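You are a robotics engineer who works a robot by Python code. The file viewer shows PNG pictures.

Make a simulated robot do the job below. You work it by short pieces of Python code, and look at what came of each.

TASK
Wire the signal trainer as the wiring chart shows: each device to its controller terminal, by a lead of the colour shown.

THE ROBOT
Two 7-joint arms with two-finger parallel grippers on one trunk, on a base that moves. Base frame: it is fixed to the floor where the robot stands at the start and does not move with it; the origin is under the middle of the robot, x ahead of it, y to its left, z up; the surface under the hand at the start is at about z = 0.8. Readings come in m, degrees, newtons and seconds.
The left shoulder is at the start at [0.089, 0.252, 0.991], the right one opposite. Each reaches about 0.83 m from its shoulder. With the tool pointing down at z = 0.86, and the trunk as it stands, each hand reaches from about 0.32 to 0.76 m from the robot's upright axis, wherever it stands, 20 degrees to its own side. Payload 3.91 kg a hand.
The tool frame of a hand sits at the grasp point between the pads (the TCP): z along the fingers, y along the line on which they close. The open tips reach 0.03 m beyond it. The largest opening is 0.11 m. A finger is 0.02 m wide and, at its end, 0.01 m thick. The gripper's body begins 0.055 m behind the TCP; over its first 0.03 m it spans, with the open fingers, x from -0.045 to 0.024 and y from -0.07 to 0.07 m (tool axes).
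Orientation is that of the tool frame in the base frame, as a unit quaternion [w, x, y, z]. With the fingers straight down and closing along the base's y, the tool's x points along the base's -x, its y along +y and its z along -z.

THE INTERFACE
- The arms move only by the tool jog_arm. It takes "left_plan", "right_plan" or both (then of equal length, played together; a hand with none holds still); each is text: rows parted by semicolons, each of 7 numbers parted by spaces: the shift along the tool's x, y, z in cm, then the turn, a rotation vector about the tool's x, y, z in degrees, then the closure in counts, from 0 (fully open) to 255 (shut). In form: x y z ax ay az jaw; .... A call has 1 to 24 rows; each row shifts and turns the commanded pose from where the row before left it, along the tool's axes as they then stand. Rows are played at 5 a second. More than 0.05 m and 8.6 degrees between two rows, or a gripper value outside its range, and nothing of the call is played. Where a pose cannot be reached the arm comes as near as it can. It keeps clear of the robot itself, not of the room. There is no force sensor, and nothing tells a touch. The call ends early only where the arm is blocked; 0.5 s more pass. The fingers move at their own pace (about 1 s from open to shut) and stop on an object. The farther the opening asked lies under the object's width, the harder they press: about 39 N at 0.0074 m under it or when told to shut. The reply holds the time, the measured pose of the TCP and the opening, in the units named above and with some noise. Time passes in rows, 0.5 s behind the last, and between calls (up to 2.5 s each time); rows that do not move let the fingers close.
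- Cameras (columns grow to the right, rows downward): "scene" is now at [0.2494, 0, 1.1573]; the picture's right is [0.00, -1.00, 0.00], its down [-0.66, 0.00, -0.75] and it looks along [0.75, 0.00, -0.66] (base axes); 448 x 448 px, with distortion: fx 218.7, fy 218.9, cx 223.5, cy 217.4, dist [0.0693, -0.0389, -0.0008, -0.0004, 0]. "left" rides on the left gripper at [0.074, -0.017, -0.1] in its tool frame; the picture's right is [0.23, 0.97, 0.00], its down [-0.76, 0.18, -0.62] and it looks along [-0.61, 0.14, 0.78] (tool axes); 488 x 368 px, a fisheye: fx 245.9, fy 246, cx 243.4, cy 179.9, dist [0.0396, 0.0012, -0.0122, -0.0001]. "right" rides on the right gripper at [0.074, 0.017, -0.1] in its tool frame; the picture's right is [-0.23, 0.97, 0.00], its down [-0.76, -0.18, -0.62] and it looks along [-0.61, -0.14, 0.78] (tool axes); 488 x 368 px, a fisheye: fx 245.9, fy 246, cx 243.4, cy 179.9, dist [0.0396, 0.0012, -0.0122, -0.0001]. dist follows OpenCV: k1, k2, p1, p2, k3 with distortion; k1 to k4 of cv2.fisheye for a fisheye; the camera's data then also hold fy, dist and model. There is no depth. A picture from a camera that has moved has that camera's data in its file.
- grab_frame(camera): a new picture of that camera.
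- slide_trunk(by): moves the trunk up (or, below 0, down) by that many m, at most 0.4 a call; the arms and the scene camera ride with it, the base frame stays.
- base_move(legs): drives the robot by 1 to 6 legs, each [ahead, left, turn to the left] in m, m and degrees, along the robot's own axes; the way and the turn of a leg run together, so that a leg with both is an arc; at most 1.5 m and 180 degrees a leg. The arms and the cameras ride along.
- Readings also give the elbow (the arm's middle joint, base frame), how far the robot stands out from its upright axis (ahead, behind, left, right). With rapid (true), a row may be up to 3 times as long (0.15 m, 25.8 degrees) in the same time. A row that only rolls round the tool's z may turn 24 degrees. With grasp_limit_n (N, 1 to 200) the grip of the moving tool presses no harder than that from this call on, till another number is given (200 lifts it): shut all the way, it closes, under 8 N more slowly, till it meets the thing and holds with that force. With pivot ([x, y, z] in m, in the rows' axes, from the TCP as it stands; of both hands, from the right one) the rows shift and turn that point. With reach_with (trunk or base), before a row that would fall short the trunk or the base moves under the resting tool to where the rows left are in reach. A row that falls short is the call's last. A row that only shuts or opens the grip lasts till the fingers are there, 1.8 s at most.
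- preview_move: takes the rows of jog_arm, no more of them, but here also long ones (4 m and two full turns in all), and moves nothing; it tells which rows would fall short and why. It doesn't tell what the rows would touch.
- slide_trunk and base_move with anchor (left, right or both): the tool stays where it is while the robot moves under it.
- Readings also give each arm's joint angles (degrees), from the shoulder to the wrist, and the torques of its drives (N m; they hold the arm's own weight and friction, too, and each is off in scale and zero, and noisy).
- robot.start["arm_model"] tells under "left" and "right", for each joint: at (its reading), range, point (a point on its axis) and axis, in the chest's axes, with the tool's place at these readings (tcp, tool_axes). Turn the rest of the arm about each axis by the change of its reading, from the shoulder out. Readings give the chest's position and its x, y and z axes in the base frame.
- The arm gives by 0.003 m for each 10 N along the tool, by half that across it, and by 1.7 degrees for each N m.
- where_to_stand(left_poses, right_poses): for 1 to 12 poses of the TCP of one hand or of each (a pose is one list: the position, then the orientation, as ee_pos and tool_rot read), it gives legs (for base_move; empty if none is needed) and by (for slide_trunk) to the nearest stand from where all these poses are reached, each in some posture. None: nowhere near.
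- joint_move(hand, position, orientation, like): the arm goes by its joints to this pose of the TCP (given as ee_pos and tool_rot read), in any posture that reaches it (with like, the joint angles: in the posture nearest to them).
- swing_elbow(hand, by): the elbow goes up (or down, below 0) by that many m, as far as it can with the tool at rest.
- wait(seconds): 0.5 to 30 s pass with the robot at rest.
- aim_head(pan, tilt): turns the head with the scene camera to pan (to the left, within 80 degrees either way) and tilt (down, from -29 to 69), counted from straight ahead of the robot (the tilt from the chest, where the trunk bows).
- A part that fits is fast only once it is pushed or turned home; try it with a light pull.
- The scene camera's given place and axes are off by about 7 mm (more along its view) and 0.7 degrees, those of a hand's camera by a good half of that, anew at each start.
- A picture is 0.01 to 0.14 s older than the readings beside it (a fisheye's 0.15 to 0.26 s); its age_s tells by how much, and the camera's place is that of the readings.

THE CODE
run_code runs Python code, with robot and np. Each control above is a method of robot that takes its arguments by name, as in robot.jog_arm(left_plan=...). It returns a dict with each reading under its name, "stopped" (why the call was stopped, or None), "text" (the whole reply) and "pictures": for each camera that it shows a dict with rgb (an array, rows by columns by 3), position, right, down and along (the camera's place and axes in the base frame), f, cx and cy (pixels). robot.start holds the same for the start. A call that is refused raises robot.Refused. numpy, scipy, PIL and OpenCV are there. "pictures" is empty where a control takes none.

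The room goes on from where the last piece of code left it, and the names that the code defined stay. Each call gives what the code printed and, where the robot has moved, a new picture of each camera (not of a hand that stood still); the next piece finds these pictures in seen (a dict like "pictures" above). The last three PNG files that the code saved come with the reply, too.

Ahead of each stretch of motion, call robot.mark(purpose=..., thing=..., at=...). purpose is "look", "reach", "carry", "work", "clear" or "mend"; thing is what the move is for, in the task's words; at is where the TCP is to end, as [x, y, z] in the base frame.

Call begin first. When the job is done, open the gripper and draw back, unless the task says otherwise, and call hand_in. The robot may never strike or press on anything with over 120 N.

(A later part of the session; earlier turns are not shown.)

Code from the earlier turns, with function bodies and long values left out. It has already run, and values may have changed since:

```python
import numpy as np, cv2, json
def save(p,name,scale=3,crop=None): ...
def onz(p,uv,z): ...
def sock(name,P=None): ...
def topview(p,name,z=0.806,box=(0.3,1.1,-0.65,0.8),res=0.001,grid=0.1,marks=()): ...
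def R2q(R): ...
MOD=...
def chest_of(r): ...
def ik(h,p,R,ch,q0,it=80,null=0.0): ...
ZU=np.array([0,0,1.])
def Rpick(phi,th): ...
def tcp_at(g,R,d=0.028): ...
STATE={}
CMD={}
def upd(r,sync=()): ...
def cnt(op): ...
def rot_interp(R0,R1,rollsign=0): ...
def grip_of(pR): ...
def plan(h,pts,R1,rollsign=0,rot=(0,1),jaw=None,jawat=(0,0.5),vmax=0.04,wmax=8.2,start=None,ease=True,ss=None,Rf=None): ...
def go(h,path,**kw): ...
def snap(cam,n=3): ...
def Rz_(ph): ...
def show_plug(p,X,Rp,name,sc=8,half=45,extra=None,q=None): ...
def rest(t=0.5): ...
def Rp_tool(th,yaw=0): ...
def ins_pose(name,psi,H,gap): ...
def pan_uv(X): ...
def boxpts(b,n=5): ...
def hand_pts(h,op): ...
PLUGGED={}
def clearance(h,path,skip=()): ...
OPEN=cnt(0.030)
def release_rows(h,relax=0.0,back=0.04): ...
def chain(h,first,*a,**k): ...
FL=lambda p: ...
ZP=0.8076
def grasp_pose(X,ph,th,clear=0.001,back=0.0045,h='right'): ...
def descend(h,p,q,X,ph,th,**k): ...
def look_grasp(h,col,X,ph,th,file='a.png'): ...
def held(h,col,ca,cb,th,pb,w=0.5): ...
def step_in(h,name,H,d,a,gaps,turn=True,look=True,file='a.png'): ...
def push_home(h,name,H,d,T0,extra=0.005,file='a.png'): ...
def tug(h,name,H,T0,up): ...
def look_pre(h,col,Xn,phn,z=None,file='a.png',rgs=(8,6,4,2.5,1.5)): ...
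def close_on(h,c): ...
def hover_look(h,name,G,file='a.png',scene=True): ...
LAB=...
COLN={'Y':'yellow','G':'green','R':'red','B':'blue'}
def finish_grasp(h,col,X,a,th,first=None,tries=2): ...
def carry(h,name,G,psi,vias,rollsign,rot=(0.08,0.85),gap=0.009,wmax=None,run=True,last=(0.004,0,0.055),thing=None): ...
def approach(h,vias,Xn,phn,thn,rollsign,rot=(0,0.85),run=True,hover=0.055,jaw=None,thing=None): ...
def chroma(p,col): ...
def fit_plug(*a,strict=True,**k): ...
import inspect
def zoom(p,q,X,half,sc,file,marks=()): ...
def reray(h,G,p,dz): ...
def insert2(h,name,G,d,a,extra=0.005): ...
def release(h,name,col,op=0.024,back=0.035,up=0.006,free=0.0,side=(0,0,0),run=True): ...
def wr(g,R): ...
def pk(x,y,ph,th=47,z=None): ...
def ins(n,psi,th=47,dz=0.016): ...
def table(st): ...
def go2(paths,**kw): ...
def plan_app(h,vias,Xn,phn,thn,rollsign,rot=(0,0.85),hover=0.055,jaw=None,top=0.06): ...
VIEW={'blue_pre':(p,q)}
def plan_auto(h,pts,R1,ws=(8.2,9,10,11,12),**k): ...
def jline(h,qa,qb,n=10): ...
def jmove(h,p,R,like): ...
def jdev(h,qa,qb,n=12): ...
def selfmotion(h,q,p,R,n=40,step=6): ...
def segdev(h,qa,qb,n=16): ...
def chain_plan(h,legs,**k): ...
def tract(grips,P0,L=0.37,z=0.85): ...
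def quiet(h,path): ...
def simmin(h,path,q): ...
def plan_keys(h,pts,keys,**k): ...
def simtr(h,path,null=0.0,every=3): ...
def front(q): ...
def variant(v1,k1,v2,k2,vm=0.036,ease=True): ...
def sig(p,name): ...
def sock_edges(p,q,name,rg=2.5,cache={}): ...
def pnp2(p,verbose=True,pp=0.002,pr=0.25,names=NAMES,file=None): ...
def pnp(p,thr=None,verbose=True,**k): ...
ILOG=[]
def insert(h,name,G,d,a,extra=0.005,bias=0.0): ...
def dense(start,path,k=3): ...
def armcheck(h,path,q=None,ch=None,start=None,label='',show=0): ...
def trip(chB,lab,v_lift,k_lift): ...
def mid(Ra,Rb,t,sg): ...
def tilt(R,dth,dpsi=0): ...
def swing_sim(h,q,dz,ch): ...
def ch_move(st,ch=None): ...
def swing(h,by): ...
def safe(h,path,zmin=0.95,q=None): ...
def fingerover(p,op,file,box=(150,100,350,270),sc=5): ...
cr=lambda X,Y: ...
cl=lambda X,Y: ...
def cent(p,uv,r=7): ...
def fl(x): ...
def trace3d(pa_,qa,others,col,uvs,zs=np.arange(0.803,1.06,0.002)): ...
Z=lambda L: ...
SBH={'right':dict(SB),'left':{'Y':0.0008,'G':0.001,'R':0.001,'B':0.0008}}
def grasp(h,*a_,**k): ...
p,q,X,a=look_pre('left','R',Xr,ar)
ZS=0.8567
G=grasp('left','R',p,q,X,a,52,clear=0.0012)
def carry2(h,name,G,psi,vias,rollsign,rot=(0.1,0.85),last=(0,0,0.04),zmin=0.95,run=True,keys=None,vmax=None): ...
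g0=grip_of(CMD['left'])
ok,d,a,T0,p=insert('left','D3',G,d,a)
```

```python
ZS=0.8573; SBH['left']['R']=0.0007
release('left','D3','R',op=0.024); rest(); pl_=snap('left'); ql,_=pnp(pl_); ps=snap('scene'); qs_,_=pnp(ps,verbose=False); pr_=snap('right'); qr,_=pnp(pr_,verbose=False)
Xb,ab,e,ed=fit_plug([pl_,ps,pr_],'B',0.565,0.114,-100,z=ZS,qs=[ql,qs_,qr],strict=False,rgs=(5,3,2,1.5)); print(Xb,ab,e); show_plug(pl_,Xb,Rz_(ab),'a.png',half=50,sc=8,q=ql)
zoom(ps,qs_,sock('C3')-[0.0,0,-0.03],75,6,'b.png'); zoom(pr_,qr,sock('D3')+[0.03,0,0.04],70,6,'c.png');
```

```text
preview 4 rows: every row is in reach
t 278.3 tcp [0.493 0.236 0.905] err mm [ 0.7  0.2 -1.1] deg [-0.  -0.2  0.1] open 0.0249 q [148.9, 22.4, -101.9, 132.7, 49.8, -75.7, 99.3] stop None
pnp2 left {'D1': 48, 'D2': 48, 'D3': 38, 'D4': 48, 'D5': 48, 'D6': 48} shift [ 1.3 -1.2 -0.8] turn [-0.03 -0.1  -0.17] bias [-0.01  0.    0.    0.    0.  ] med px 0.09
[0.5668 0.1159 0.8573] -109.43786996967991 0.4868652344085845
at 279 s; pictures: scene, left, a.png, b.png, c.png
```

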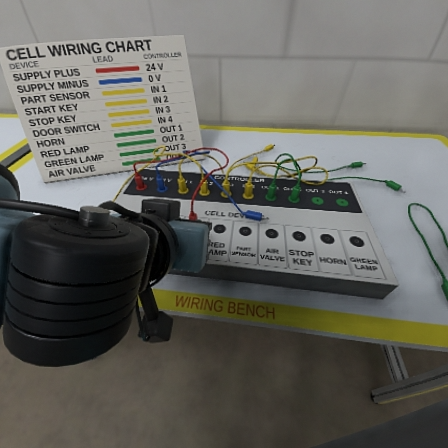

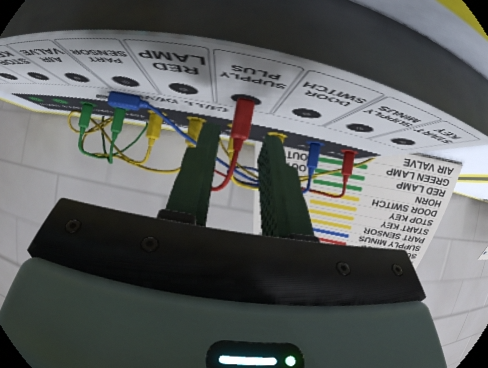

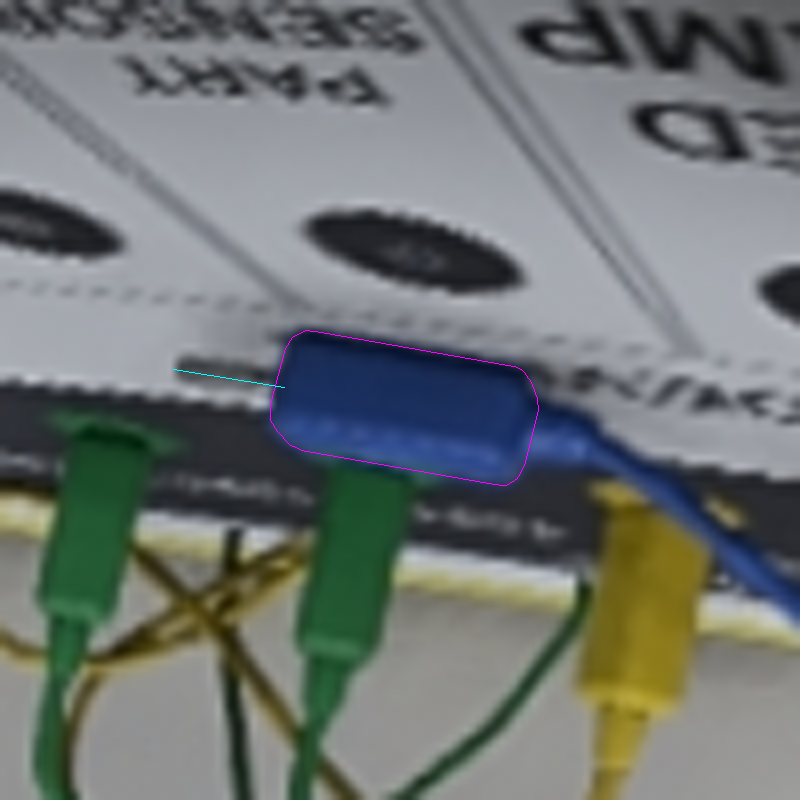

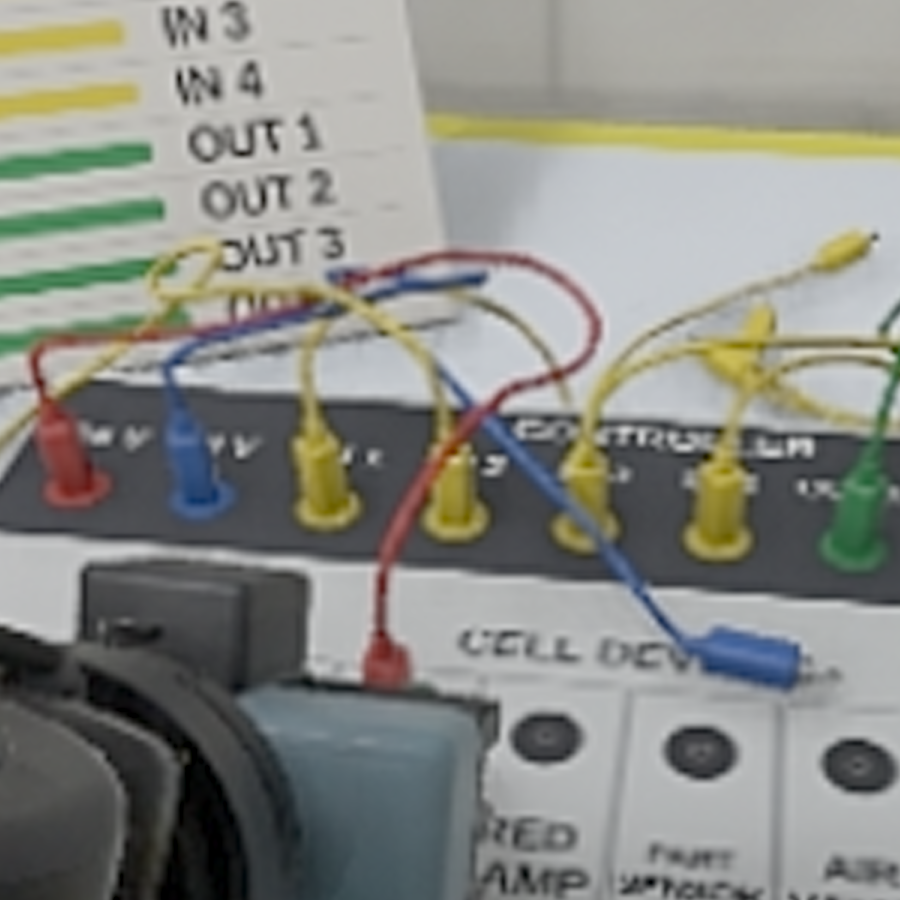

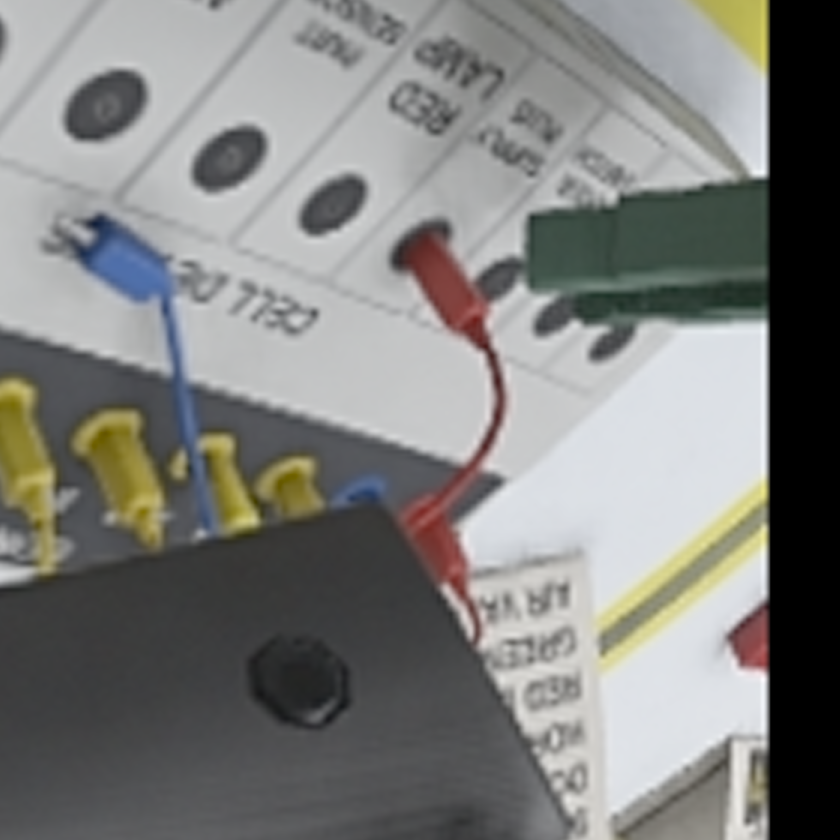

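```python
g0=grip_of(CMD['left'])
for ph,th in((-107,57),(-107,60),(-100,58)):
    pg,Rg=grasp_pose(Xb,ph,th,h='left'); print(ph,th,end=' '); clearance('left',[(pg,Rg,cnt(0.026))])
ph,th=-104,58; pg,Rg=grasp_pose(Xb,ph,th,h='left'); g=grip_of((pg,Rg))
pa=plan('left',[g0+[-0.025,-0.01,0.035],g+[-0.03,0.02,0.085],g+[0,0,0.055]],Rg,rot=(0.1,0.9),jaw=cnt(0.028)); print(rot_interp(CMD['left'][1],Rg)[1]); qb=armcheck('left',pa+[(pg,Rg,OPEN)]); print(quiet('left',pa+[(pg,Rg,OPEN)])); clearance('left',pa+[(pg,Rg,OPEN)])
H0=(np.array([-0.002,0,0.028]),Rp_tool(th))
for psi in(-7,-25):
    pi_,Ri=ins_pose('D1',psi,H0,0.009); g1=grip_of((pi_,Ri))
    pc=plan('left',[g+[0,0,0.05],[0.53,0.2,0.965],[0.545,0.3,0.96],g1+[0,0,0.03],g1],Ri,start=(pg,Rg),rollsign=1,rot=(0.1,0.8)); armcheck('left',pc,q=qb,start=(pg,Rg),label='psi %d roll %d'%(psi,rot_interp(Rg,Ri,1)[1])); clearance('left',pc)
```

```text
-107 57 clear mm: finger-box 2@0, finger-plug 21@0, body-plug 24@0
-107 60 clear mm: finger-box 2@0, finger-plug 21@0, body-plug 27@0
-100 58 clear mm: finger-box 2@0, finger-plug 24@0, body-plug 25@0
-101.84215792864704
 left rows 18 err 0.0 max q2 26.0 min elbow z 1.01 margins [19 25 46 10 44 35 40] end [130   3 -85  70 116 -75 129]
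every row is in reach
clear mm: finger-box 2@17, finger-plug 20@17, body-plug 25@17
psi -7 roll 101 left rows 19 err 0.0 max q2 39.0 min elbow z 1.01 margins [18 26 43 11 47 38 42] end [ 143   38 -104  133   37  -70   91]
clear mm: finger-box 21@0, finger-plug 23@0, body-plug 44@0
psi -25 roll 118 left rows 20 err 0.0 max q2 49.0 min elbow z 1.0 margins [30 26 56 13 47 38 42] end [131  49 -91 131  45 -53  62]
clear mm: finger-box 21@0, finger-plug 23@0, body-plug 44@0
at 279 s; pictures: scene
```

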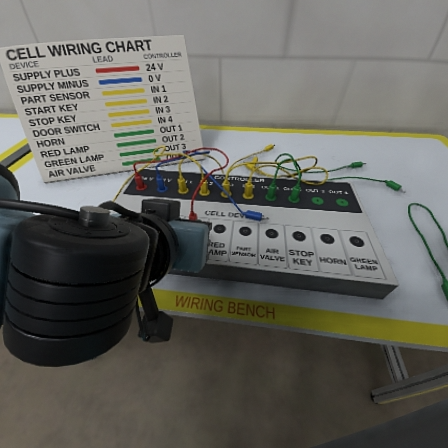

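```python
pa=plan('left',[g0+[-0.03,-0.012,0.035],g+[-0.045,0.015,0.085],g+[0,0,0.055]],Rg,rot=(0.1,0.9),jaw=cnt(0.028))
if safe('left',pa):
    robot.mark(purpose='reach',thing='free end of the blue lead',at=FL(pg)); go('left',pa); rest(); p,q,X,a=look_pre('left','B',Xb,ab)
```

```text
check: elbow z 1.036 margin 9.4 end [134   2 -81  67 118 -80 130] every row is in reach
t 282.7 tcp [0.5716 0.1318 0.9391] err mm [0.9 2.6 1.9] deg [-0.1  0.1  0.2] open 0.0275 q [132.7, 2.3, -80.3, 67.3, 116.8, -80.8, 130.3] stop None
pnp2 left {'D4': 20, 'D6': 48, 'D7': 48, 'D8': 48, 'C4': 25, 'C5': 38, 'C6': 38, 'C7': 37, 'C8': 25} shift [ 0.1 -0.8 -0.2] turn [-0.11 -0.05 -0.02] bias [ 0.11 -0.   -0.    0.08  0.17] med px 0.08
plug [0.5664 0.1161 0.8573] -108.3 rms 0.15 n 107 | free z [0.5663 0.116  0.8554] 0.13
at 283 s; pictures: scene, left, a.png
```

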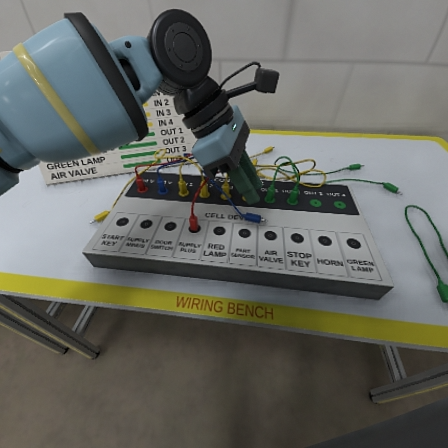

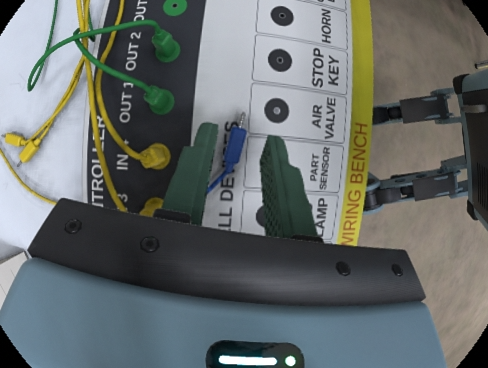

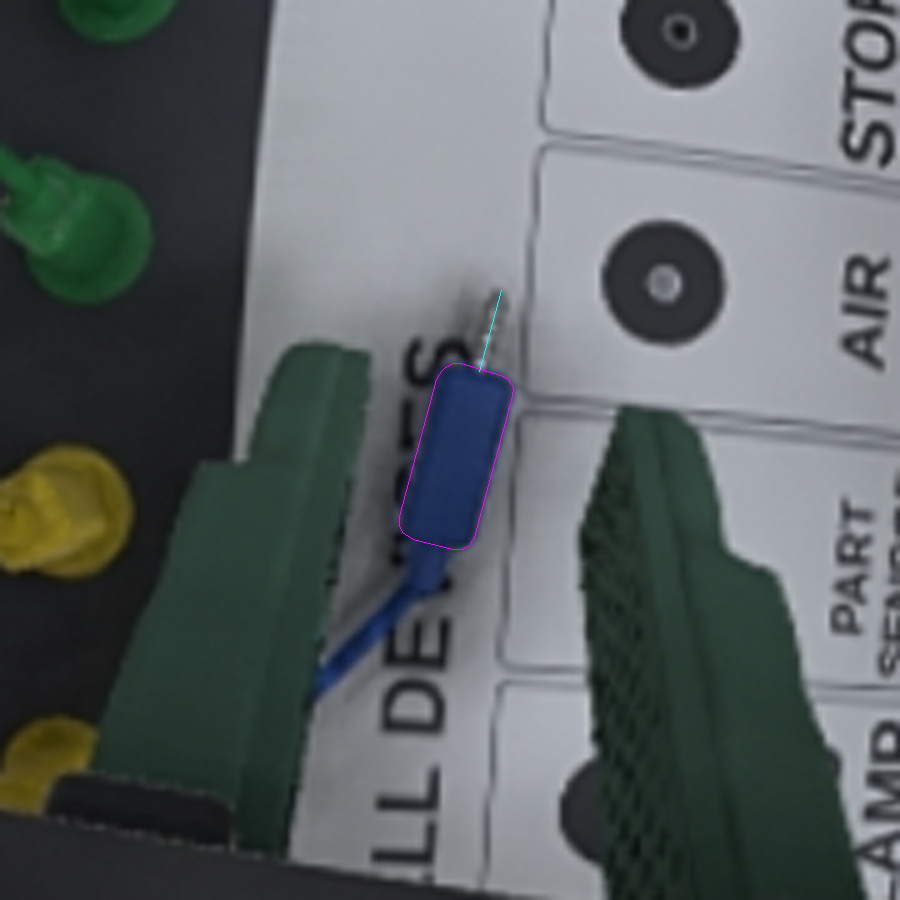

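```python
VIEW['blueb_pre']=(p,q); SBH['left']['B']=0.001
G=grasp('left','B',p,q,X,a,58,clear=0.0); print(None if G is None else (G['H'][0],G['th']))
```

```text
clear mm: finger-box 1@0, finger-plug 20@0, body-plug 24@0
t 284.5 tcp [0.5714 0.1289 0.8814] err mm [1.7 2.2 2.2] deg [-0.2 -0.1 -0.1] open 0.0275 q [127.4, 1.9, -83.1, 67.4, 115.0, -78.5, 123.8] stop None
pnp2 left {'D5': 21, 'D6': 48, 'D7': 48, 'C5': 36, 'C6': 38, 'C7': 36} shift [ 1.2 -1.6 -0.8] turn [ 0.08 -0.02 -0.08] bias [0.1  0.   0.   0.14 0.21] med px 0.08
plug in tool (along,across,up mm): by height [ 13.7  -1.1 -25. ] by size [ 13.6  -1.1 -24.4] rms 0.2 0.19 th 58.0 yaw 0.2
finger tip above the support mm 0.5
behind face 4.3, above support 0.3, across -1.1 mm
t 285.5 tcp [0.5717 0.1288 0.8812] err mm [2.  2.1 2. ] deg [-0.2 -0.2 -0.1] open 0.0117 q [127.4, 1.9, -83.1, 67.4, 114.9, -78.5, 123.8] stop None
hand rose mm -0.02 opening 0.0116
in hand: along, across, up, yaw [-0.02 -0.15 -0.01  0.04] n 95 rms 0.18
(array([-0.0013,  0.0005,  0.0277]), np.float64(57.97058416591351))
at 286 s; pictures: scene, left, a.png
```

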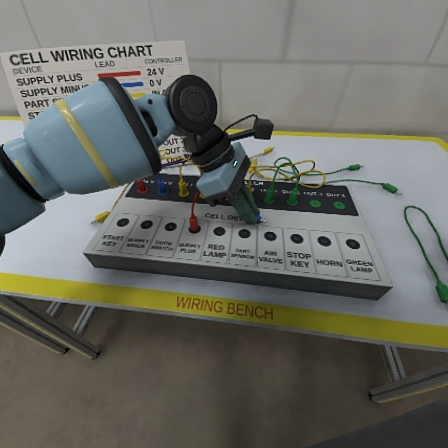

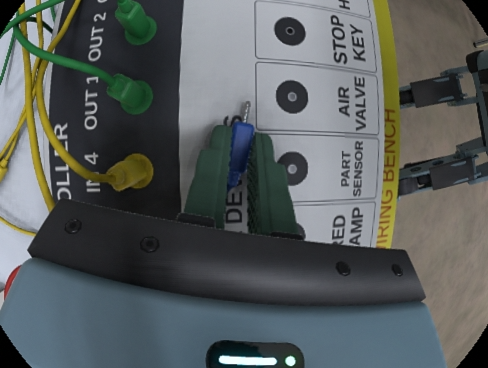

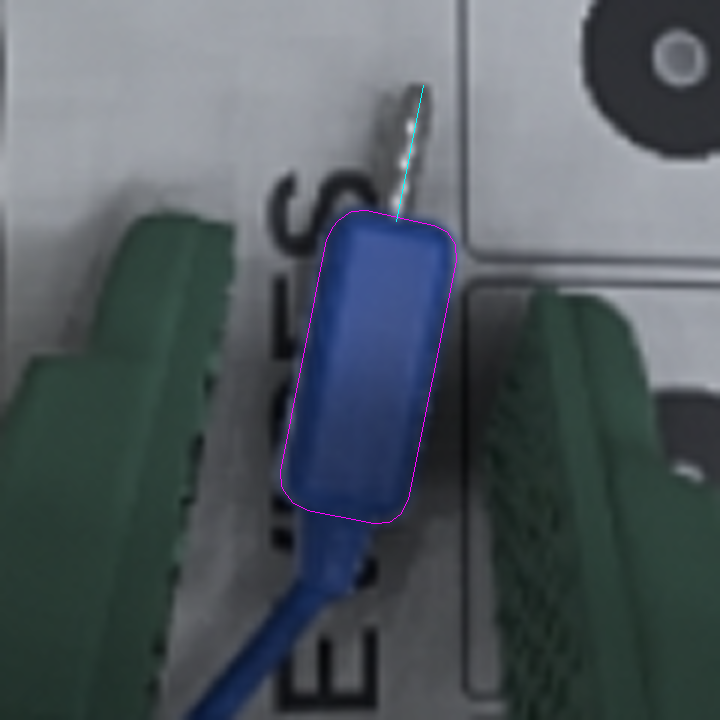

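```python
g0=grip_of(CMD['left'])
d,a,p=carry2('left','D1',G,-12,[g0+[0,0,0.06],[0.555,0.19,0.985],[0.555,0.28,0.975]],+1,last=(0,0,0.035),rot=(0.12,0.8),vmax=0.03)
ps=snap('scene'); qs_,_=pnp(ps,verbose=False); zoom(ps,qs_,sock('C3')-[0.0,0,-0.03],75,6,'b.png');
```

```text
rows 20 w 8.2
clear mm: finger-box 5@20, finger-plug 30@0, body-box 36@20, body-plug 36@0
check: elbow z 1.009 margin 5.3 end [136  45 -98 139  36 -69  84] every row is in reach
t 290.4 tcp [0.5334 0.3259 0.9043] err mm [-0.2  1.2  2.4] deg [-0.  -0.   0.2] open 0.0121 q [137.3, 42.2, -98.2, 133.1, 37.7, -66.5, 82.2] stop None
in hand: along, across, up, yaw [ 0.02  0.03 -0.    0.01] n 83 rms 0.31
slip since grasp mm 0.04
pnp2 left {'D0': 48, 'D1': 48, 'D2': 48, 'D3': 37} shift [ 1.5 -2.3 -1.6] turn [ 0.05 -0.24 -0.05] bias [0.06 0.   0.   0.   0.  ] med px 0.11
D1 tip offset mm: ahead -0.5 left -0.2 up 12.6  lean deg: ahead 0.3 left 0.1
at 291 s; pictures: scene, left, a.png, l.png, b.png
```

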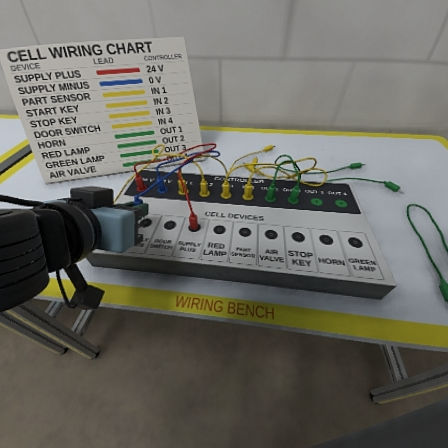

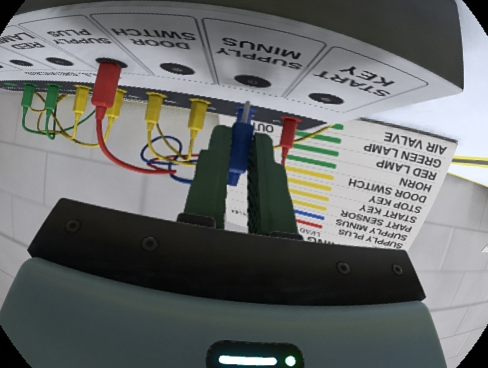

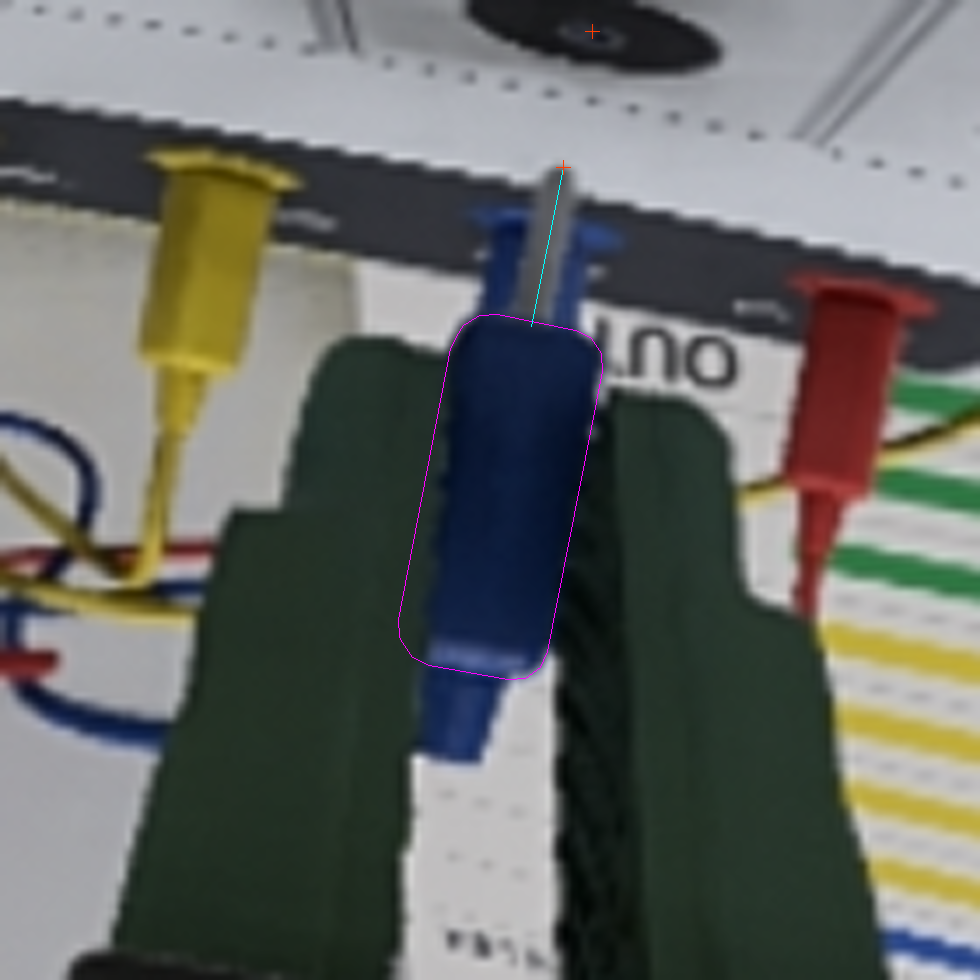

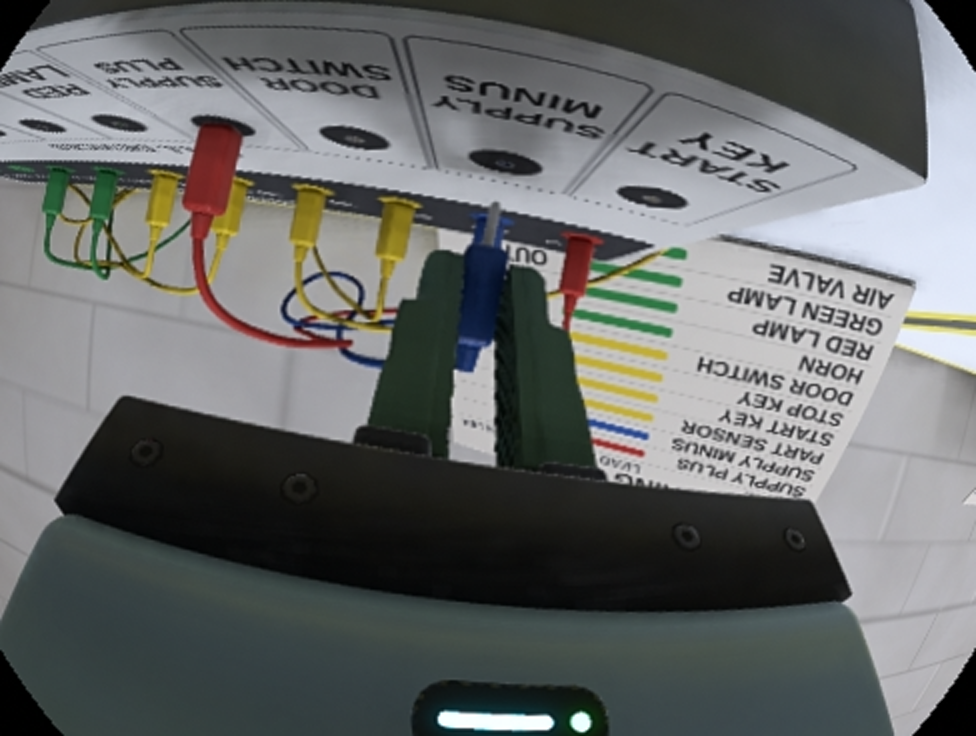

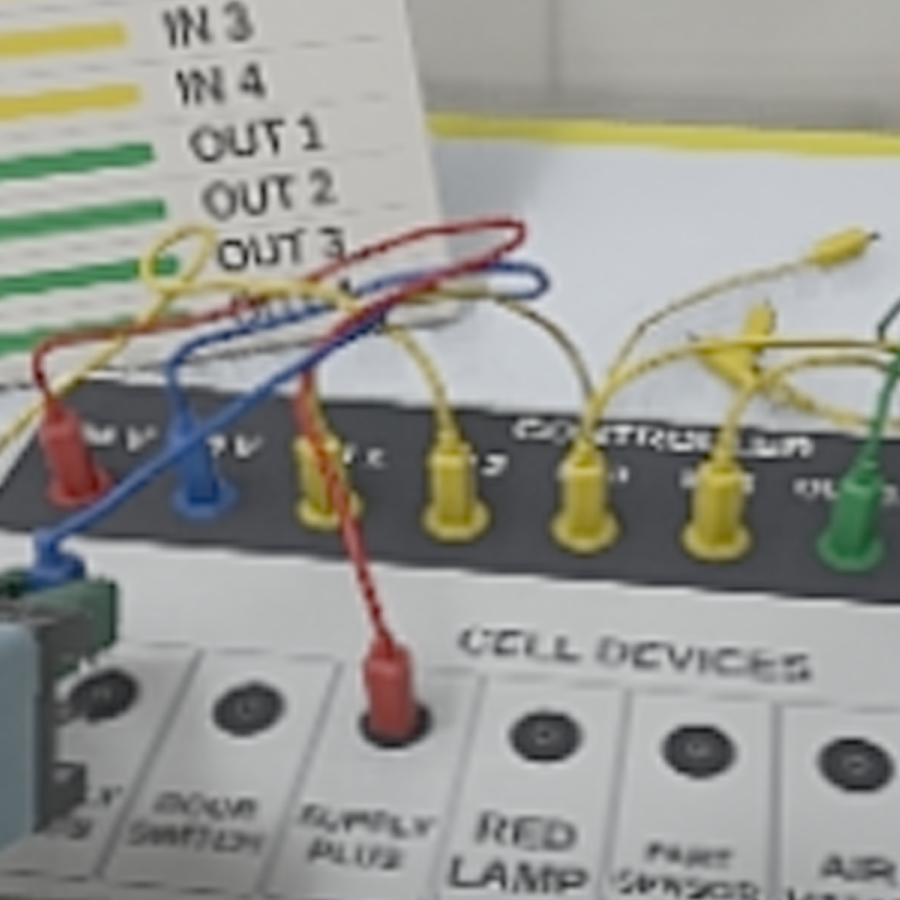

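```python
exec(inspect.getsource(sock_edges).replace('<3.2: return None','<2.3: return None'))
ok,d,a,T0,p=insert('left','D1',G,d,a); print(ok,ILOG[-1])
```

```text
t 291.8 tcp [0.5351 0.3268 0.8928] err mm [0.9 2.  0.9] deg [ 0.  -0.3  0.2] open 0.0121 q [135.6, 42.1, -98.7, 132.8, 35.6, -66.2, 82.5] stop None
pnp2 left {'D0': 48, 'D1': 46, 'D2': 48, 'D3': 36, 'D4': 48} shift [ 1.3 -1.4 -1.3] turn [ 0.02 -0.21 -0.14] bias [0.05 0.   0.   0.   0.  ] med px 0.11
D1 tip offset mm: ahead 1.4 left 0.7 up 1.4  lean deg: ahead 0.2 left 0.1
t 293.0 tcp [0.5333 0.326  0.8847] err mm [0.2 1.5 0.7] deg [ 0.1 -0.1  0.2] open 0.0121 q [134.4, 41.9, -99.0, 133.1, 34.1, -66.7, 83.0] stop None
pnp2 left {'D0': 48, 'D1': 46, 'D2': 48} shift [ 0.7 -1.2 -1.1] turn [ 0.04 -0.35 -0.15] bias [0.15 0.   0.   0.   0.  ] med px 0.16
D1 tip offset mm: ahead -0.5 left 0.1 up -6.6  lean deg: ahead 0.3 left 0.2
force [-3.7  2.6  2.1]
t 294.4 tcp [0.5324 0.3263 0.8787] err mm [-0.7  1.8  6.9] deg [ 0.  -0.8  0.1] open 0.0121 q [132.5, 42.0, -100.1, 133.0, 30.7, -66.1, 83.9] stop None
force [-3.1  1.3  8.3]
no sockets
no socket edges
D1 tip offset mm: ahead -2.2 left 0.0 up -12.6  lean deg: ahead 0.5 left 0.1
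False ('left', 'D3', 'R', np.float64(1.57), np.float64(-0.06), np.float64(-14.13))
at 295 s; pictures: scene, left, a.png
```

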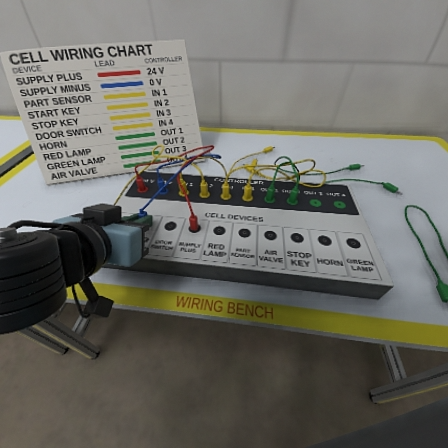

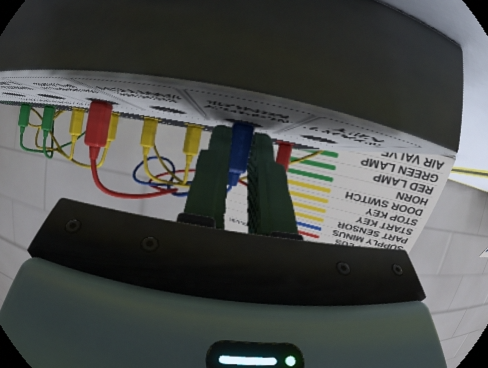

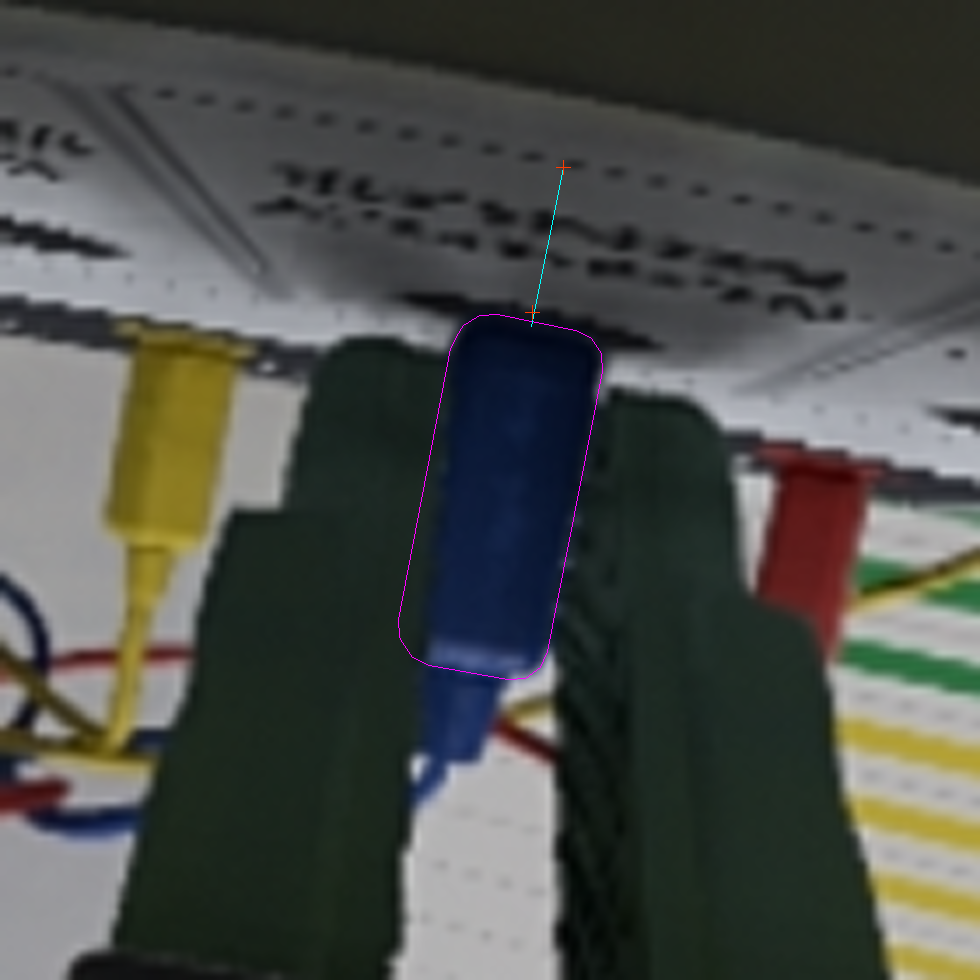

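```python
PLUGGED['D1']='B'
release('left','D1','B',op=0.024,free=0.001); rest(); pl_=snap('left'); ql,_=pnp(pl_); ps=snap('scene'); qs_,_=pnp(ps,verbose=False); save(pl_,'l.png',2)
zoom(ps,qs_,np.array([0.61,0.45,0.81]),40,11,'b.png'); topview(ps,'t.png',z=0.809,box=(0.45,0.85,0.25,0.7),res=0.0005,grid=0.05);
```

```text
preview 4 rows: every row is in reach
t 296.4 tcp [0.5056 0.3318 0.902 ] err mm [1.5 1.1 0.6] deg [-0.  -0.   0.1] open 0.0238 q [135.5, 45.1, -97.8, 138.5, 36.0, -68.9, 83.4] stop None
pnp2 left {'D0': 48, 'D1': 39, 'D2': 48, 'D3': 37, 'D4': 47} shift [ 1.4 -1.2 -0.6] turn [-0.01 -0.19 -0.14] bias [0.03 0.   0.   0.   0.  ] med px 0.1
at 297 s; pictures: scene, left, l.png, b.png, t.png
```

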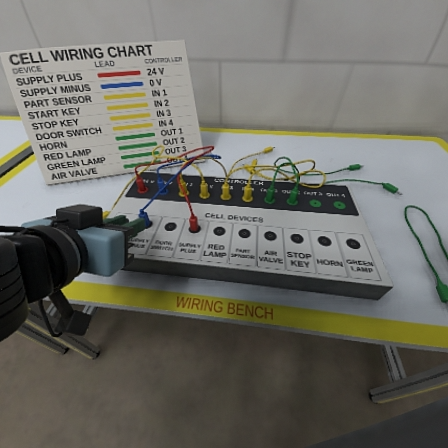

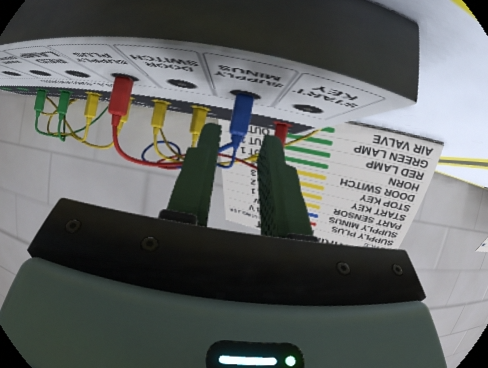

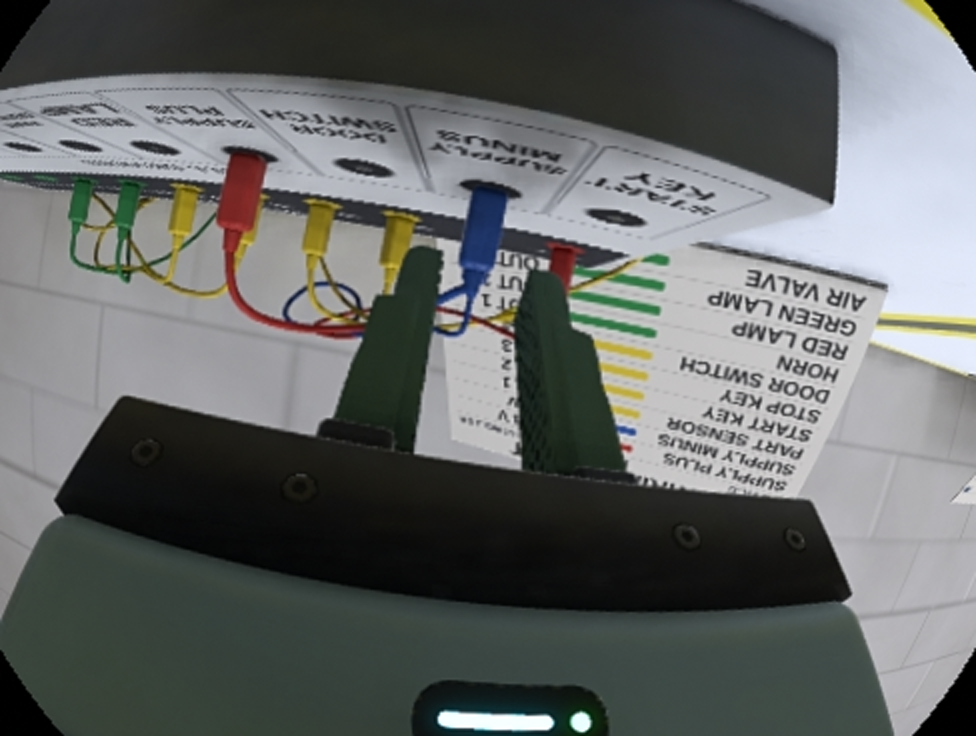

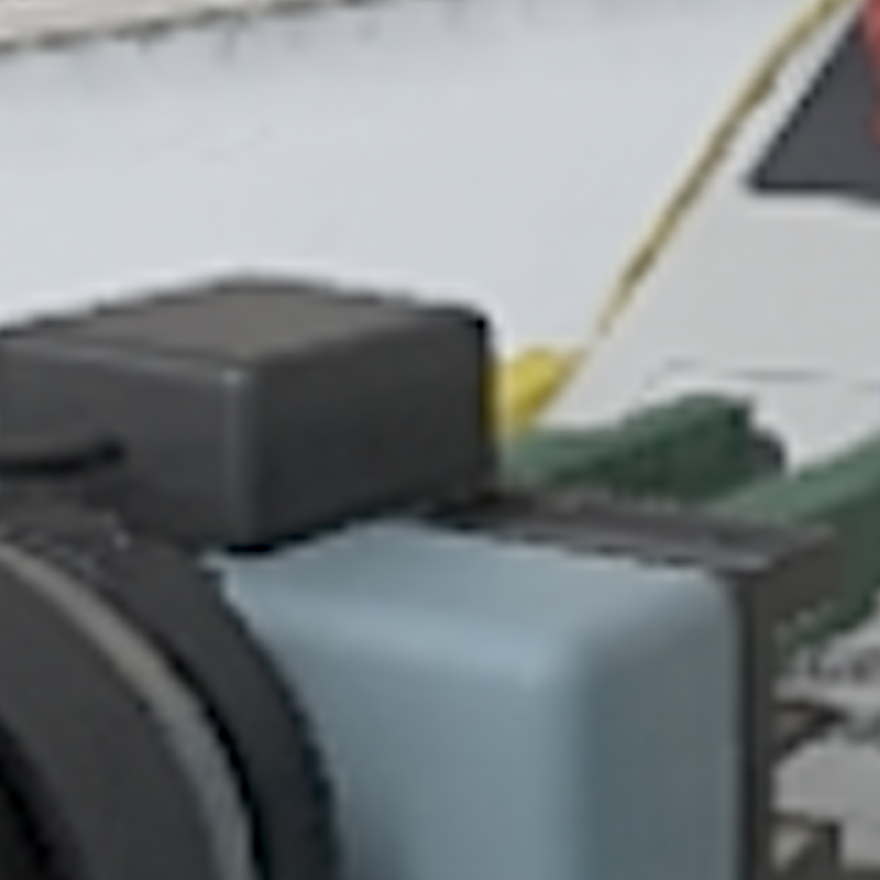

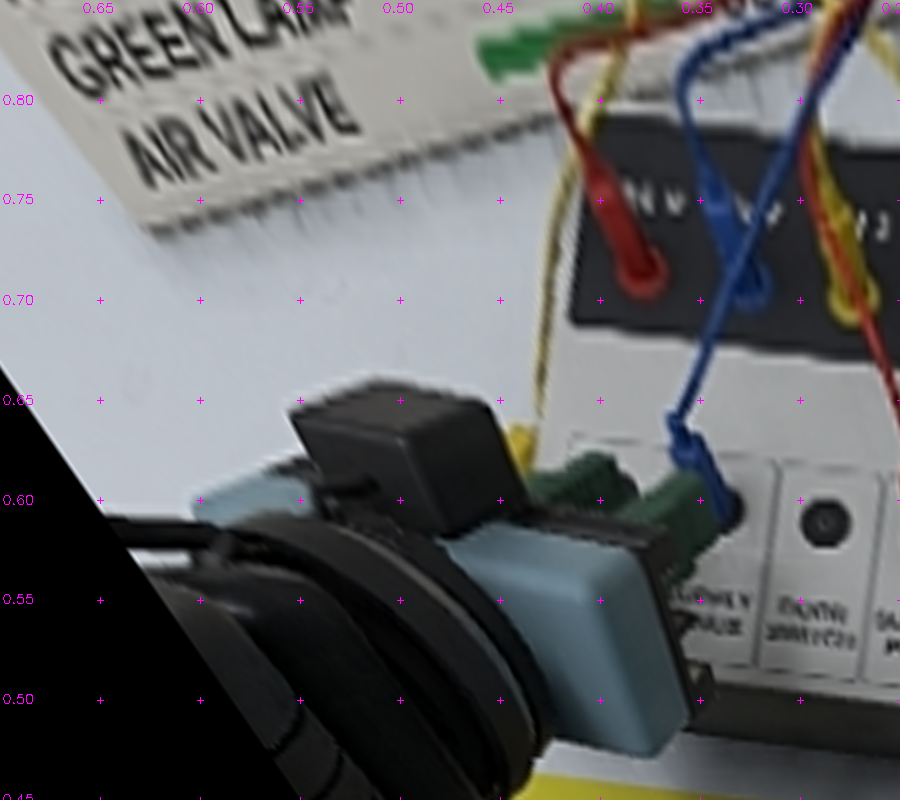

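```python
w=onz(qs_,np.array([[100.5,216.5],[91.5,224.5],[107,211]],float),0.8085); print(w, np.degrees(np.arctan2(*(w[1]-w[2])[[1,0]])))
Xy=np.r_[w[0,:2],ZP]
for ph in (130,145,160):
  for th in (55,62,68):
    pg,Rg=grasp_pose(Xy,ph,th,h='left'); print(ph,th,end=' '); clearance('left',[(pg,Rg,cnt(0.028))])
def sweep(h,pg,Rg,stands,dz=0):
    for st in stands:
        c_,_,_=ch_move(st); c_=(c_[0]+[0,0,dz],c_[1]); best=None
        for q0 in ([150,30,-110,70,120,-90,0],[160,50,-100,80,150,-100,0],[160,50,-100,80,0,100,0],[150,20,-100,70,-130,90,-50],[100,120,-20,90,-60,100,-100],[140,20,-80,70,-100,100,-150]):
            q,e,P=ik(h,pg,Rg,c_,q0,80,0.3); rg=MOD[h]['rg']; mg=np.minimum(q-rg[:,0],rg[:,1]-q).min(); s=(e<1e-3,mg if e<1e-3 else -e)
            if best is None or s>best[0]: best=(s,q,P)
        print(' ',h,st,dz,best[0][0],round(best[0][1],3),best[1].round(),best[2][3].round(2))
pg,Rg=grasp_pose(Xy,148,60,h='left')
sweep('left',pg,Rg,[(0.035,0.135,12),(0.13,0.135,0),(0.13,0.05,0),(0.14,0.0,-10),(0.14,0.135,-15)]); sweep('left',pg,Rg,[(0.13,0.135,0),(0.13,0.05,0)],dz=0.1)
sweep('right',pg,Rg,[(0.12,0.2,20),(0.12,0.25,20),(0.12,0.2,35),(0.1,0.3,20)])
```

```text
[[0.6188 0.4466 0.8085]
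 [0.5948 0.4562 0.8085]
 [0.6364 0.4388 0.8085]] 157.38417880619068
130 55 clear mm: body-plug 0@0, finger-box 0@0, body-box 1@0, finger-table 1@0, finger-plug 36@0
130 62 clear mm: body-plug 0@0, finger-table 1@0, finger-box 3@0, body-box 10@0, finger-plug 44@0
130 68 clear mm: finger-table 1@0, finger-box 6@0, body-plug 11@0, body-box 17@0
145 55 clear mm: body-plug 0@0, body-box 1@0, finger-table 1@0, finger-box 3@0, finger-plug 30@0
145 62 clear mm: finger-table 1@0, finger-box 5@0, body-plug 9@0, body-box 10@0, finger-plug 37@0
145 68 clear mm: finger-table 1@0, finger-box 7@0, body-box 17@0, body-plug 19@0, finger-plug 44@0
160 55 clear mm: finger-table 1@0, body-plug 6@0, finger-box 9@0, body-box 12@0, finger-plug 34@0
160 62 clear mm: finger-table 1@0, body-plug 6@0, finger-box 10@0, body-box 16@0, finger-plug 38@0
160 68 clear mm: finger-table 1@0, body-plug 10@0, finger-box 11@0, body-box 22@0, finger-plug 42@0
  left (0.035, 0.135, 12) 0 False -0.005 [ 127.   -8.  -98.   11.   84. -115.  -29.] [0.4  0.39 1.  ]
  left (0.13, 0.135, 0) 0 True 5.645 [ 139.   42. -108.   90.  107. -109.   14.] [0.48 0.59 1.04]
  left (0.13, 0.05, 0) 0 True 3.373 [ 139.   51. -109.   88.  100. -112.    3.] [0.44 0.54 1.04]
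  left (0.14, 0.0, -10) 0 False -0.006 [ 141.   75. -108.   97.   93. -115.   -1.] [0.43 0.52 1.02]
  left (0.14, 0.135, -15) 0 True 0.0 [ 136.   71. -101.  108.  103. -115.   22.] [0.5  0.61 1.01]
  left (0.13, 0.135, 0) 0.1 True 12.681 [ 126.   41. -107.   87.   98. -102.   14.] [0.49 0.58 1.09]
  left (0.13, 0.05, 0) 0.1 True 11.352 [ 125.   50. -106.   85.   93. -104.    3.] [0.45 0.54 1.08]
  right (0.12, 0.2, 20) 0 True 29.255 [124.   6. -86.  62. -64.  83. -74.] [0.6  0.1  0.99]
  right (0.12, 0.25, 20) 0 True 32.494 [124.  16. -86.  74. -65.  83. -71.] [0.62 0.09 0.98]
  right (0.12, 0.2, 35) 0 True 35.12 [121.  33. -82.  86. -68.  80. -62.] [0.67 0.08 0.97]
  right (0.1, 0.3, 20) 0 True 31.121 [124.  24. -86.  79. -64.  84. -74.] [0.6  0.1  0.98]
at 297 s; pictures: none, as the robot has not moved
```

```python
P7=lambda pR:list(map(float,np.r_[pR[0],R2q(pR[1])]))
LP={'Y1b':pk(.617,.447,155,63),'D0':ins('D0',-15,63),'Y3':pk(.812,.101,28,55),'Y4':pk(.84,.083,-20,55),'D2':ins('D2',-7,55),'D7':ins('D7',-15,55),'Y2b':pk(.915,.03,-45,50),'D5':ins('D5',-10,50)}
RP={'G1':pk(.443,-.19,165),'G2':pk(.43,-.36,185),'C8':ins('C8',10),'C9':ins('C9',10),'G3a':pk(.72,-.245,-160,62),'G4a':pk(.815,-.195,-80,55),'D4':ins('D4',10,55),'D6':ins('D6',0,52),'D8':ins('D8',0,60),'D9':ins('D9',0,52)}
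def wts(L=(),R=()):
    k={}
    if L: k['left_poses']=[P7(LP[n]) for n in L]
    if R: k['right_poses']=[P7(RP[n] if n in RP else LP[n]) for n in R]
    print(L,R,robot.where_to_stand(**k)['text'].replace('\n',' '))
wts(['Y1b','D0']); wts(['Y1b']); wts(['Y3','Y4','D2','D7']); wts(['Y3','Y4','D2','D7','Y2b','D5']); wts(list(LP)); wts((),list(RP)); wts((),[k for k in RP if k!='G3a']); wts((),['G3a','D8']); wts((),['Y1b','D0']); wts((),['Y3','Y4','D2','D7','Y2b','D5'])
print(STATE['trunk travel left (down, up)'],STATE['stands out'],STATE['chest position'])
```

```text
['Y1b', 'D0'] () legs: [[0.15, -0.225, 0.0]] by: 0.1
['Y1b'] () legs: [[0.15, 0.0, 0.0]] by: 0.0
['Y3', 'Y4', 'D2', 'D7'] () legs: [[0.15, -0.225, 0.0]] by: 0.2
['Y3', 'Y4', 'D2', 'D7', 'Y2b', 'D5'] () legs: [[0.075, -0.225, 0.0], [0.0, 0.0, -90.0]] by: 0.2
['Y1b', 'D0', 'Y3', 'Y4', 'D2', 'D7', 'Y2b', 'D5'] () legs: [[0.075, -0.225, 0.0], [0.0, 0.0, -90.0]] by: 0.2
() ['G1', 'G2', 'C8', 'C9', 'G3a', 'G4a', 'D4', 'D6', 'D8', 'D9'] legs: [[0.075, -0.3, 0.0], [0.0, 0.0, 30.0]] by: 0.2
() ['G1', 'G2', 'C8', 'C9', 'G4a', 'D4', 'D6', 'D8', 'D9'] legs: [[0.075, -0.225, 0.0], [0.0, 0.0, 15.0]] by: 0.2
() ['G3a', 'D8'] legs: [[0.075, -0.225, 0.0], [0.0, 0.0, 15.0]] by: 0.1
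() ['Y1b', 'D0'] legs: [[0.15, 0.075, 0.0], [0.0, 0.0, 15.0]] by: 0.0
() ['Y3', 'Y4', 'D2', 'D7', 'Y2b', 'D5'] legs: [[0.15, -0.15, 0.0], [0.0, 0.0, 30.0]] by: 0.2
[-0.25, 0.264] [0.54, 0.321, 0.534, 0.638] [0.1034, 0.1497, 1.0066]
at 297 s; pictures: scene
```

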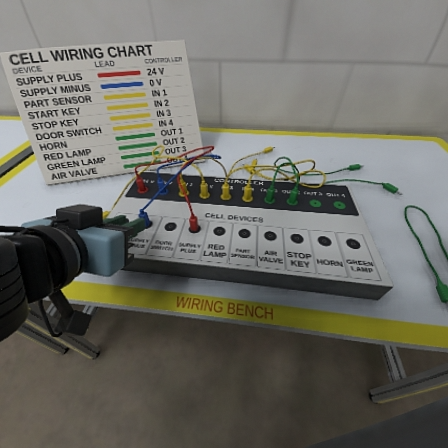

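```python
robot.mark(purpose='reach',thing='free end of the yellow IN 2 lead',at=FL(tcp_at(Xy,Rpick(155,63))))
r=robot.slide_trunk(by=0.22); upd(r,('left','right')); print(r['text'])
ch=chest_of(STATE); print('shoulders',[ (ch[0]+ch[1]@MOD[h]['pt'][1]).round(3) for h in('left','right')],'bow',np.degrees(np.arcsin(-ch[1][2,0])))
rest(); ps=snap('scene'); save(ps,'s.png',2); print(ps['position'],ps['along'])
```

```text
t: 300.2
left_ee_pos: [0.5073, 0.3335, 1.1208]
left_tool_rot: [0.48, 0.091, 0.871, -0.052]
left_opening: 0.0238
left_joint angles: [82.5, 39.1, -60.9, 128.5, 34.7, -77.6, 54.6]
left_joint torques: [14.15, 2.75, 5.96, 1.99, -0.6, 0.13, -0.04]
left_elbow: [0.2263, 0.6271, 1.1155]
right_ee_pos: [0.4667, -0.1194, 1.227]
right_tool_rot: [0.068, -0.217, 0.974, 0.016]
right_opening: 0.0297
right_joint angles: [114.0, 67.8, -58.6, 118.7, -73.4, 115.0, -137.9]
right_joint torques: [10.84, -0.98, 6.53, -1.5, 0.07, -0.08, 0.0]
right_elbow: [0.3294, -0.3639, 1.2465]
trunk travel left (down, up): [-0.47, 0.044]
robot x, y, heading: [0.0344, 0.1375, 12.1]
stands out: [0.541, 0.28, 0.517, 0.626]
chest position: [0.0511, 0.1393, 1.2209]
chest axes: [[0.933, 0.2017, -0.2979], [-0.2113, 0.9774, 0.0], [0.2912, 0.063, 0.9546]]
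head pan, tilt: [-12.1, 46.0]
shoulders [array([0.017, 0.39 , 1.215]), array([ 0.123, -0.103,  1.215])] bow 17.331515829043983
[0.1846 0.1486 1.3898] [ 0.6943  0.0016 -0.7197]
at 301 s; pictures: scene, right, left, s.png
```

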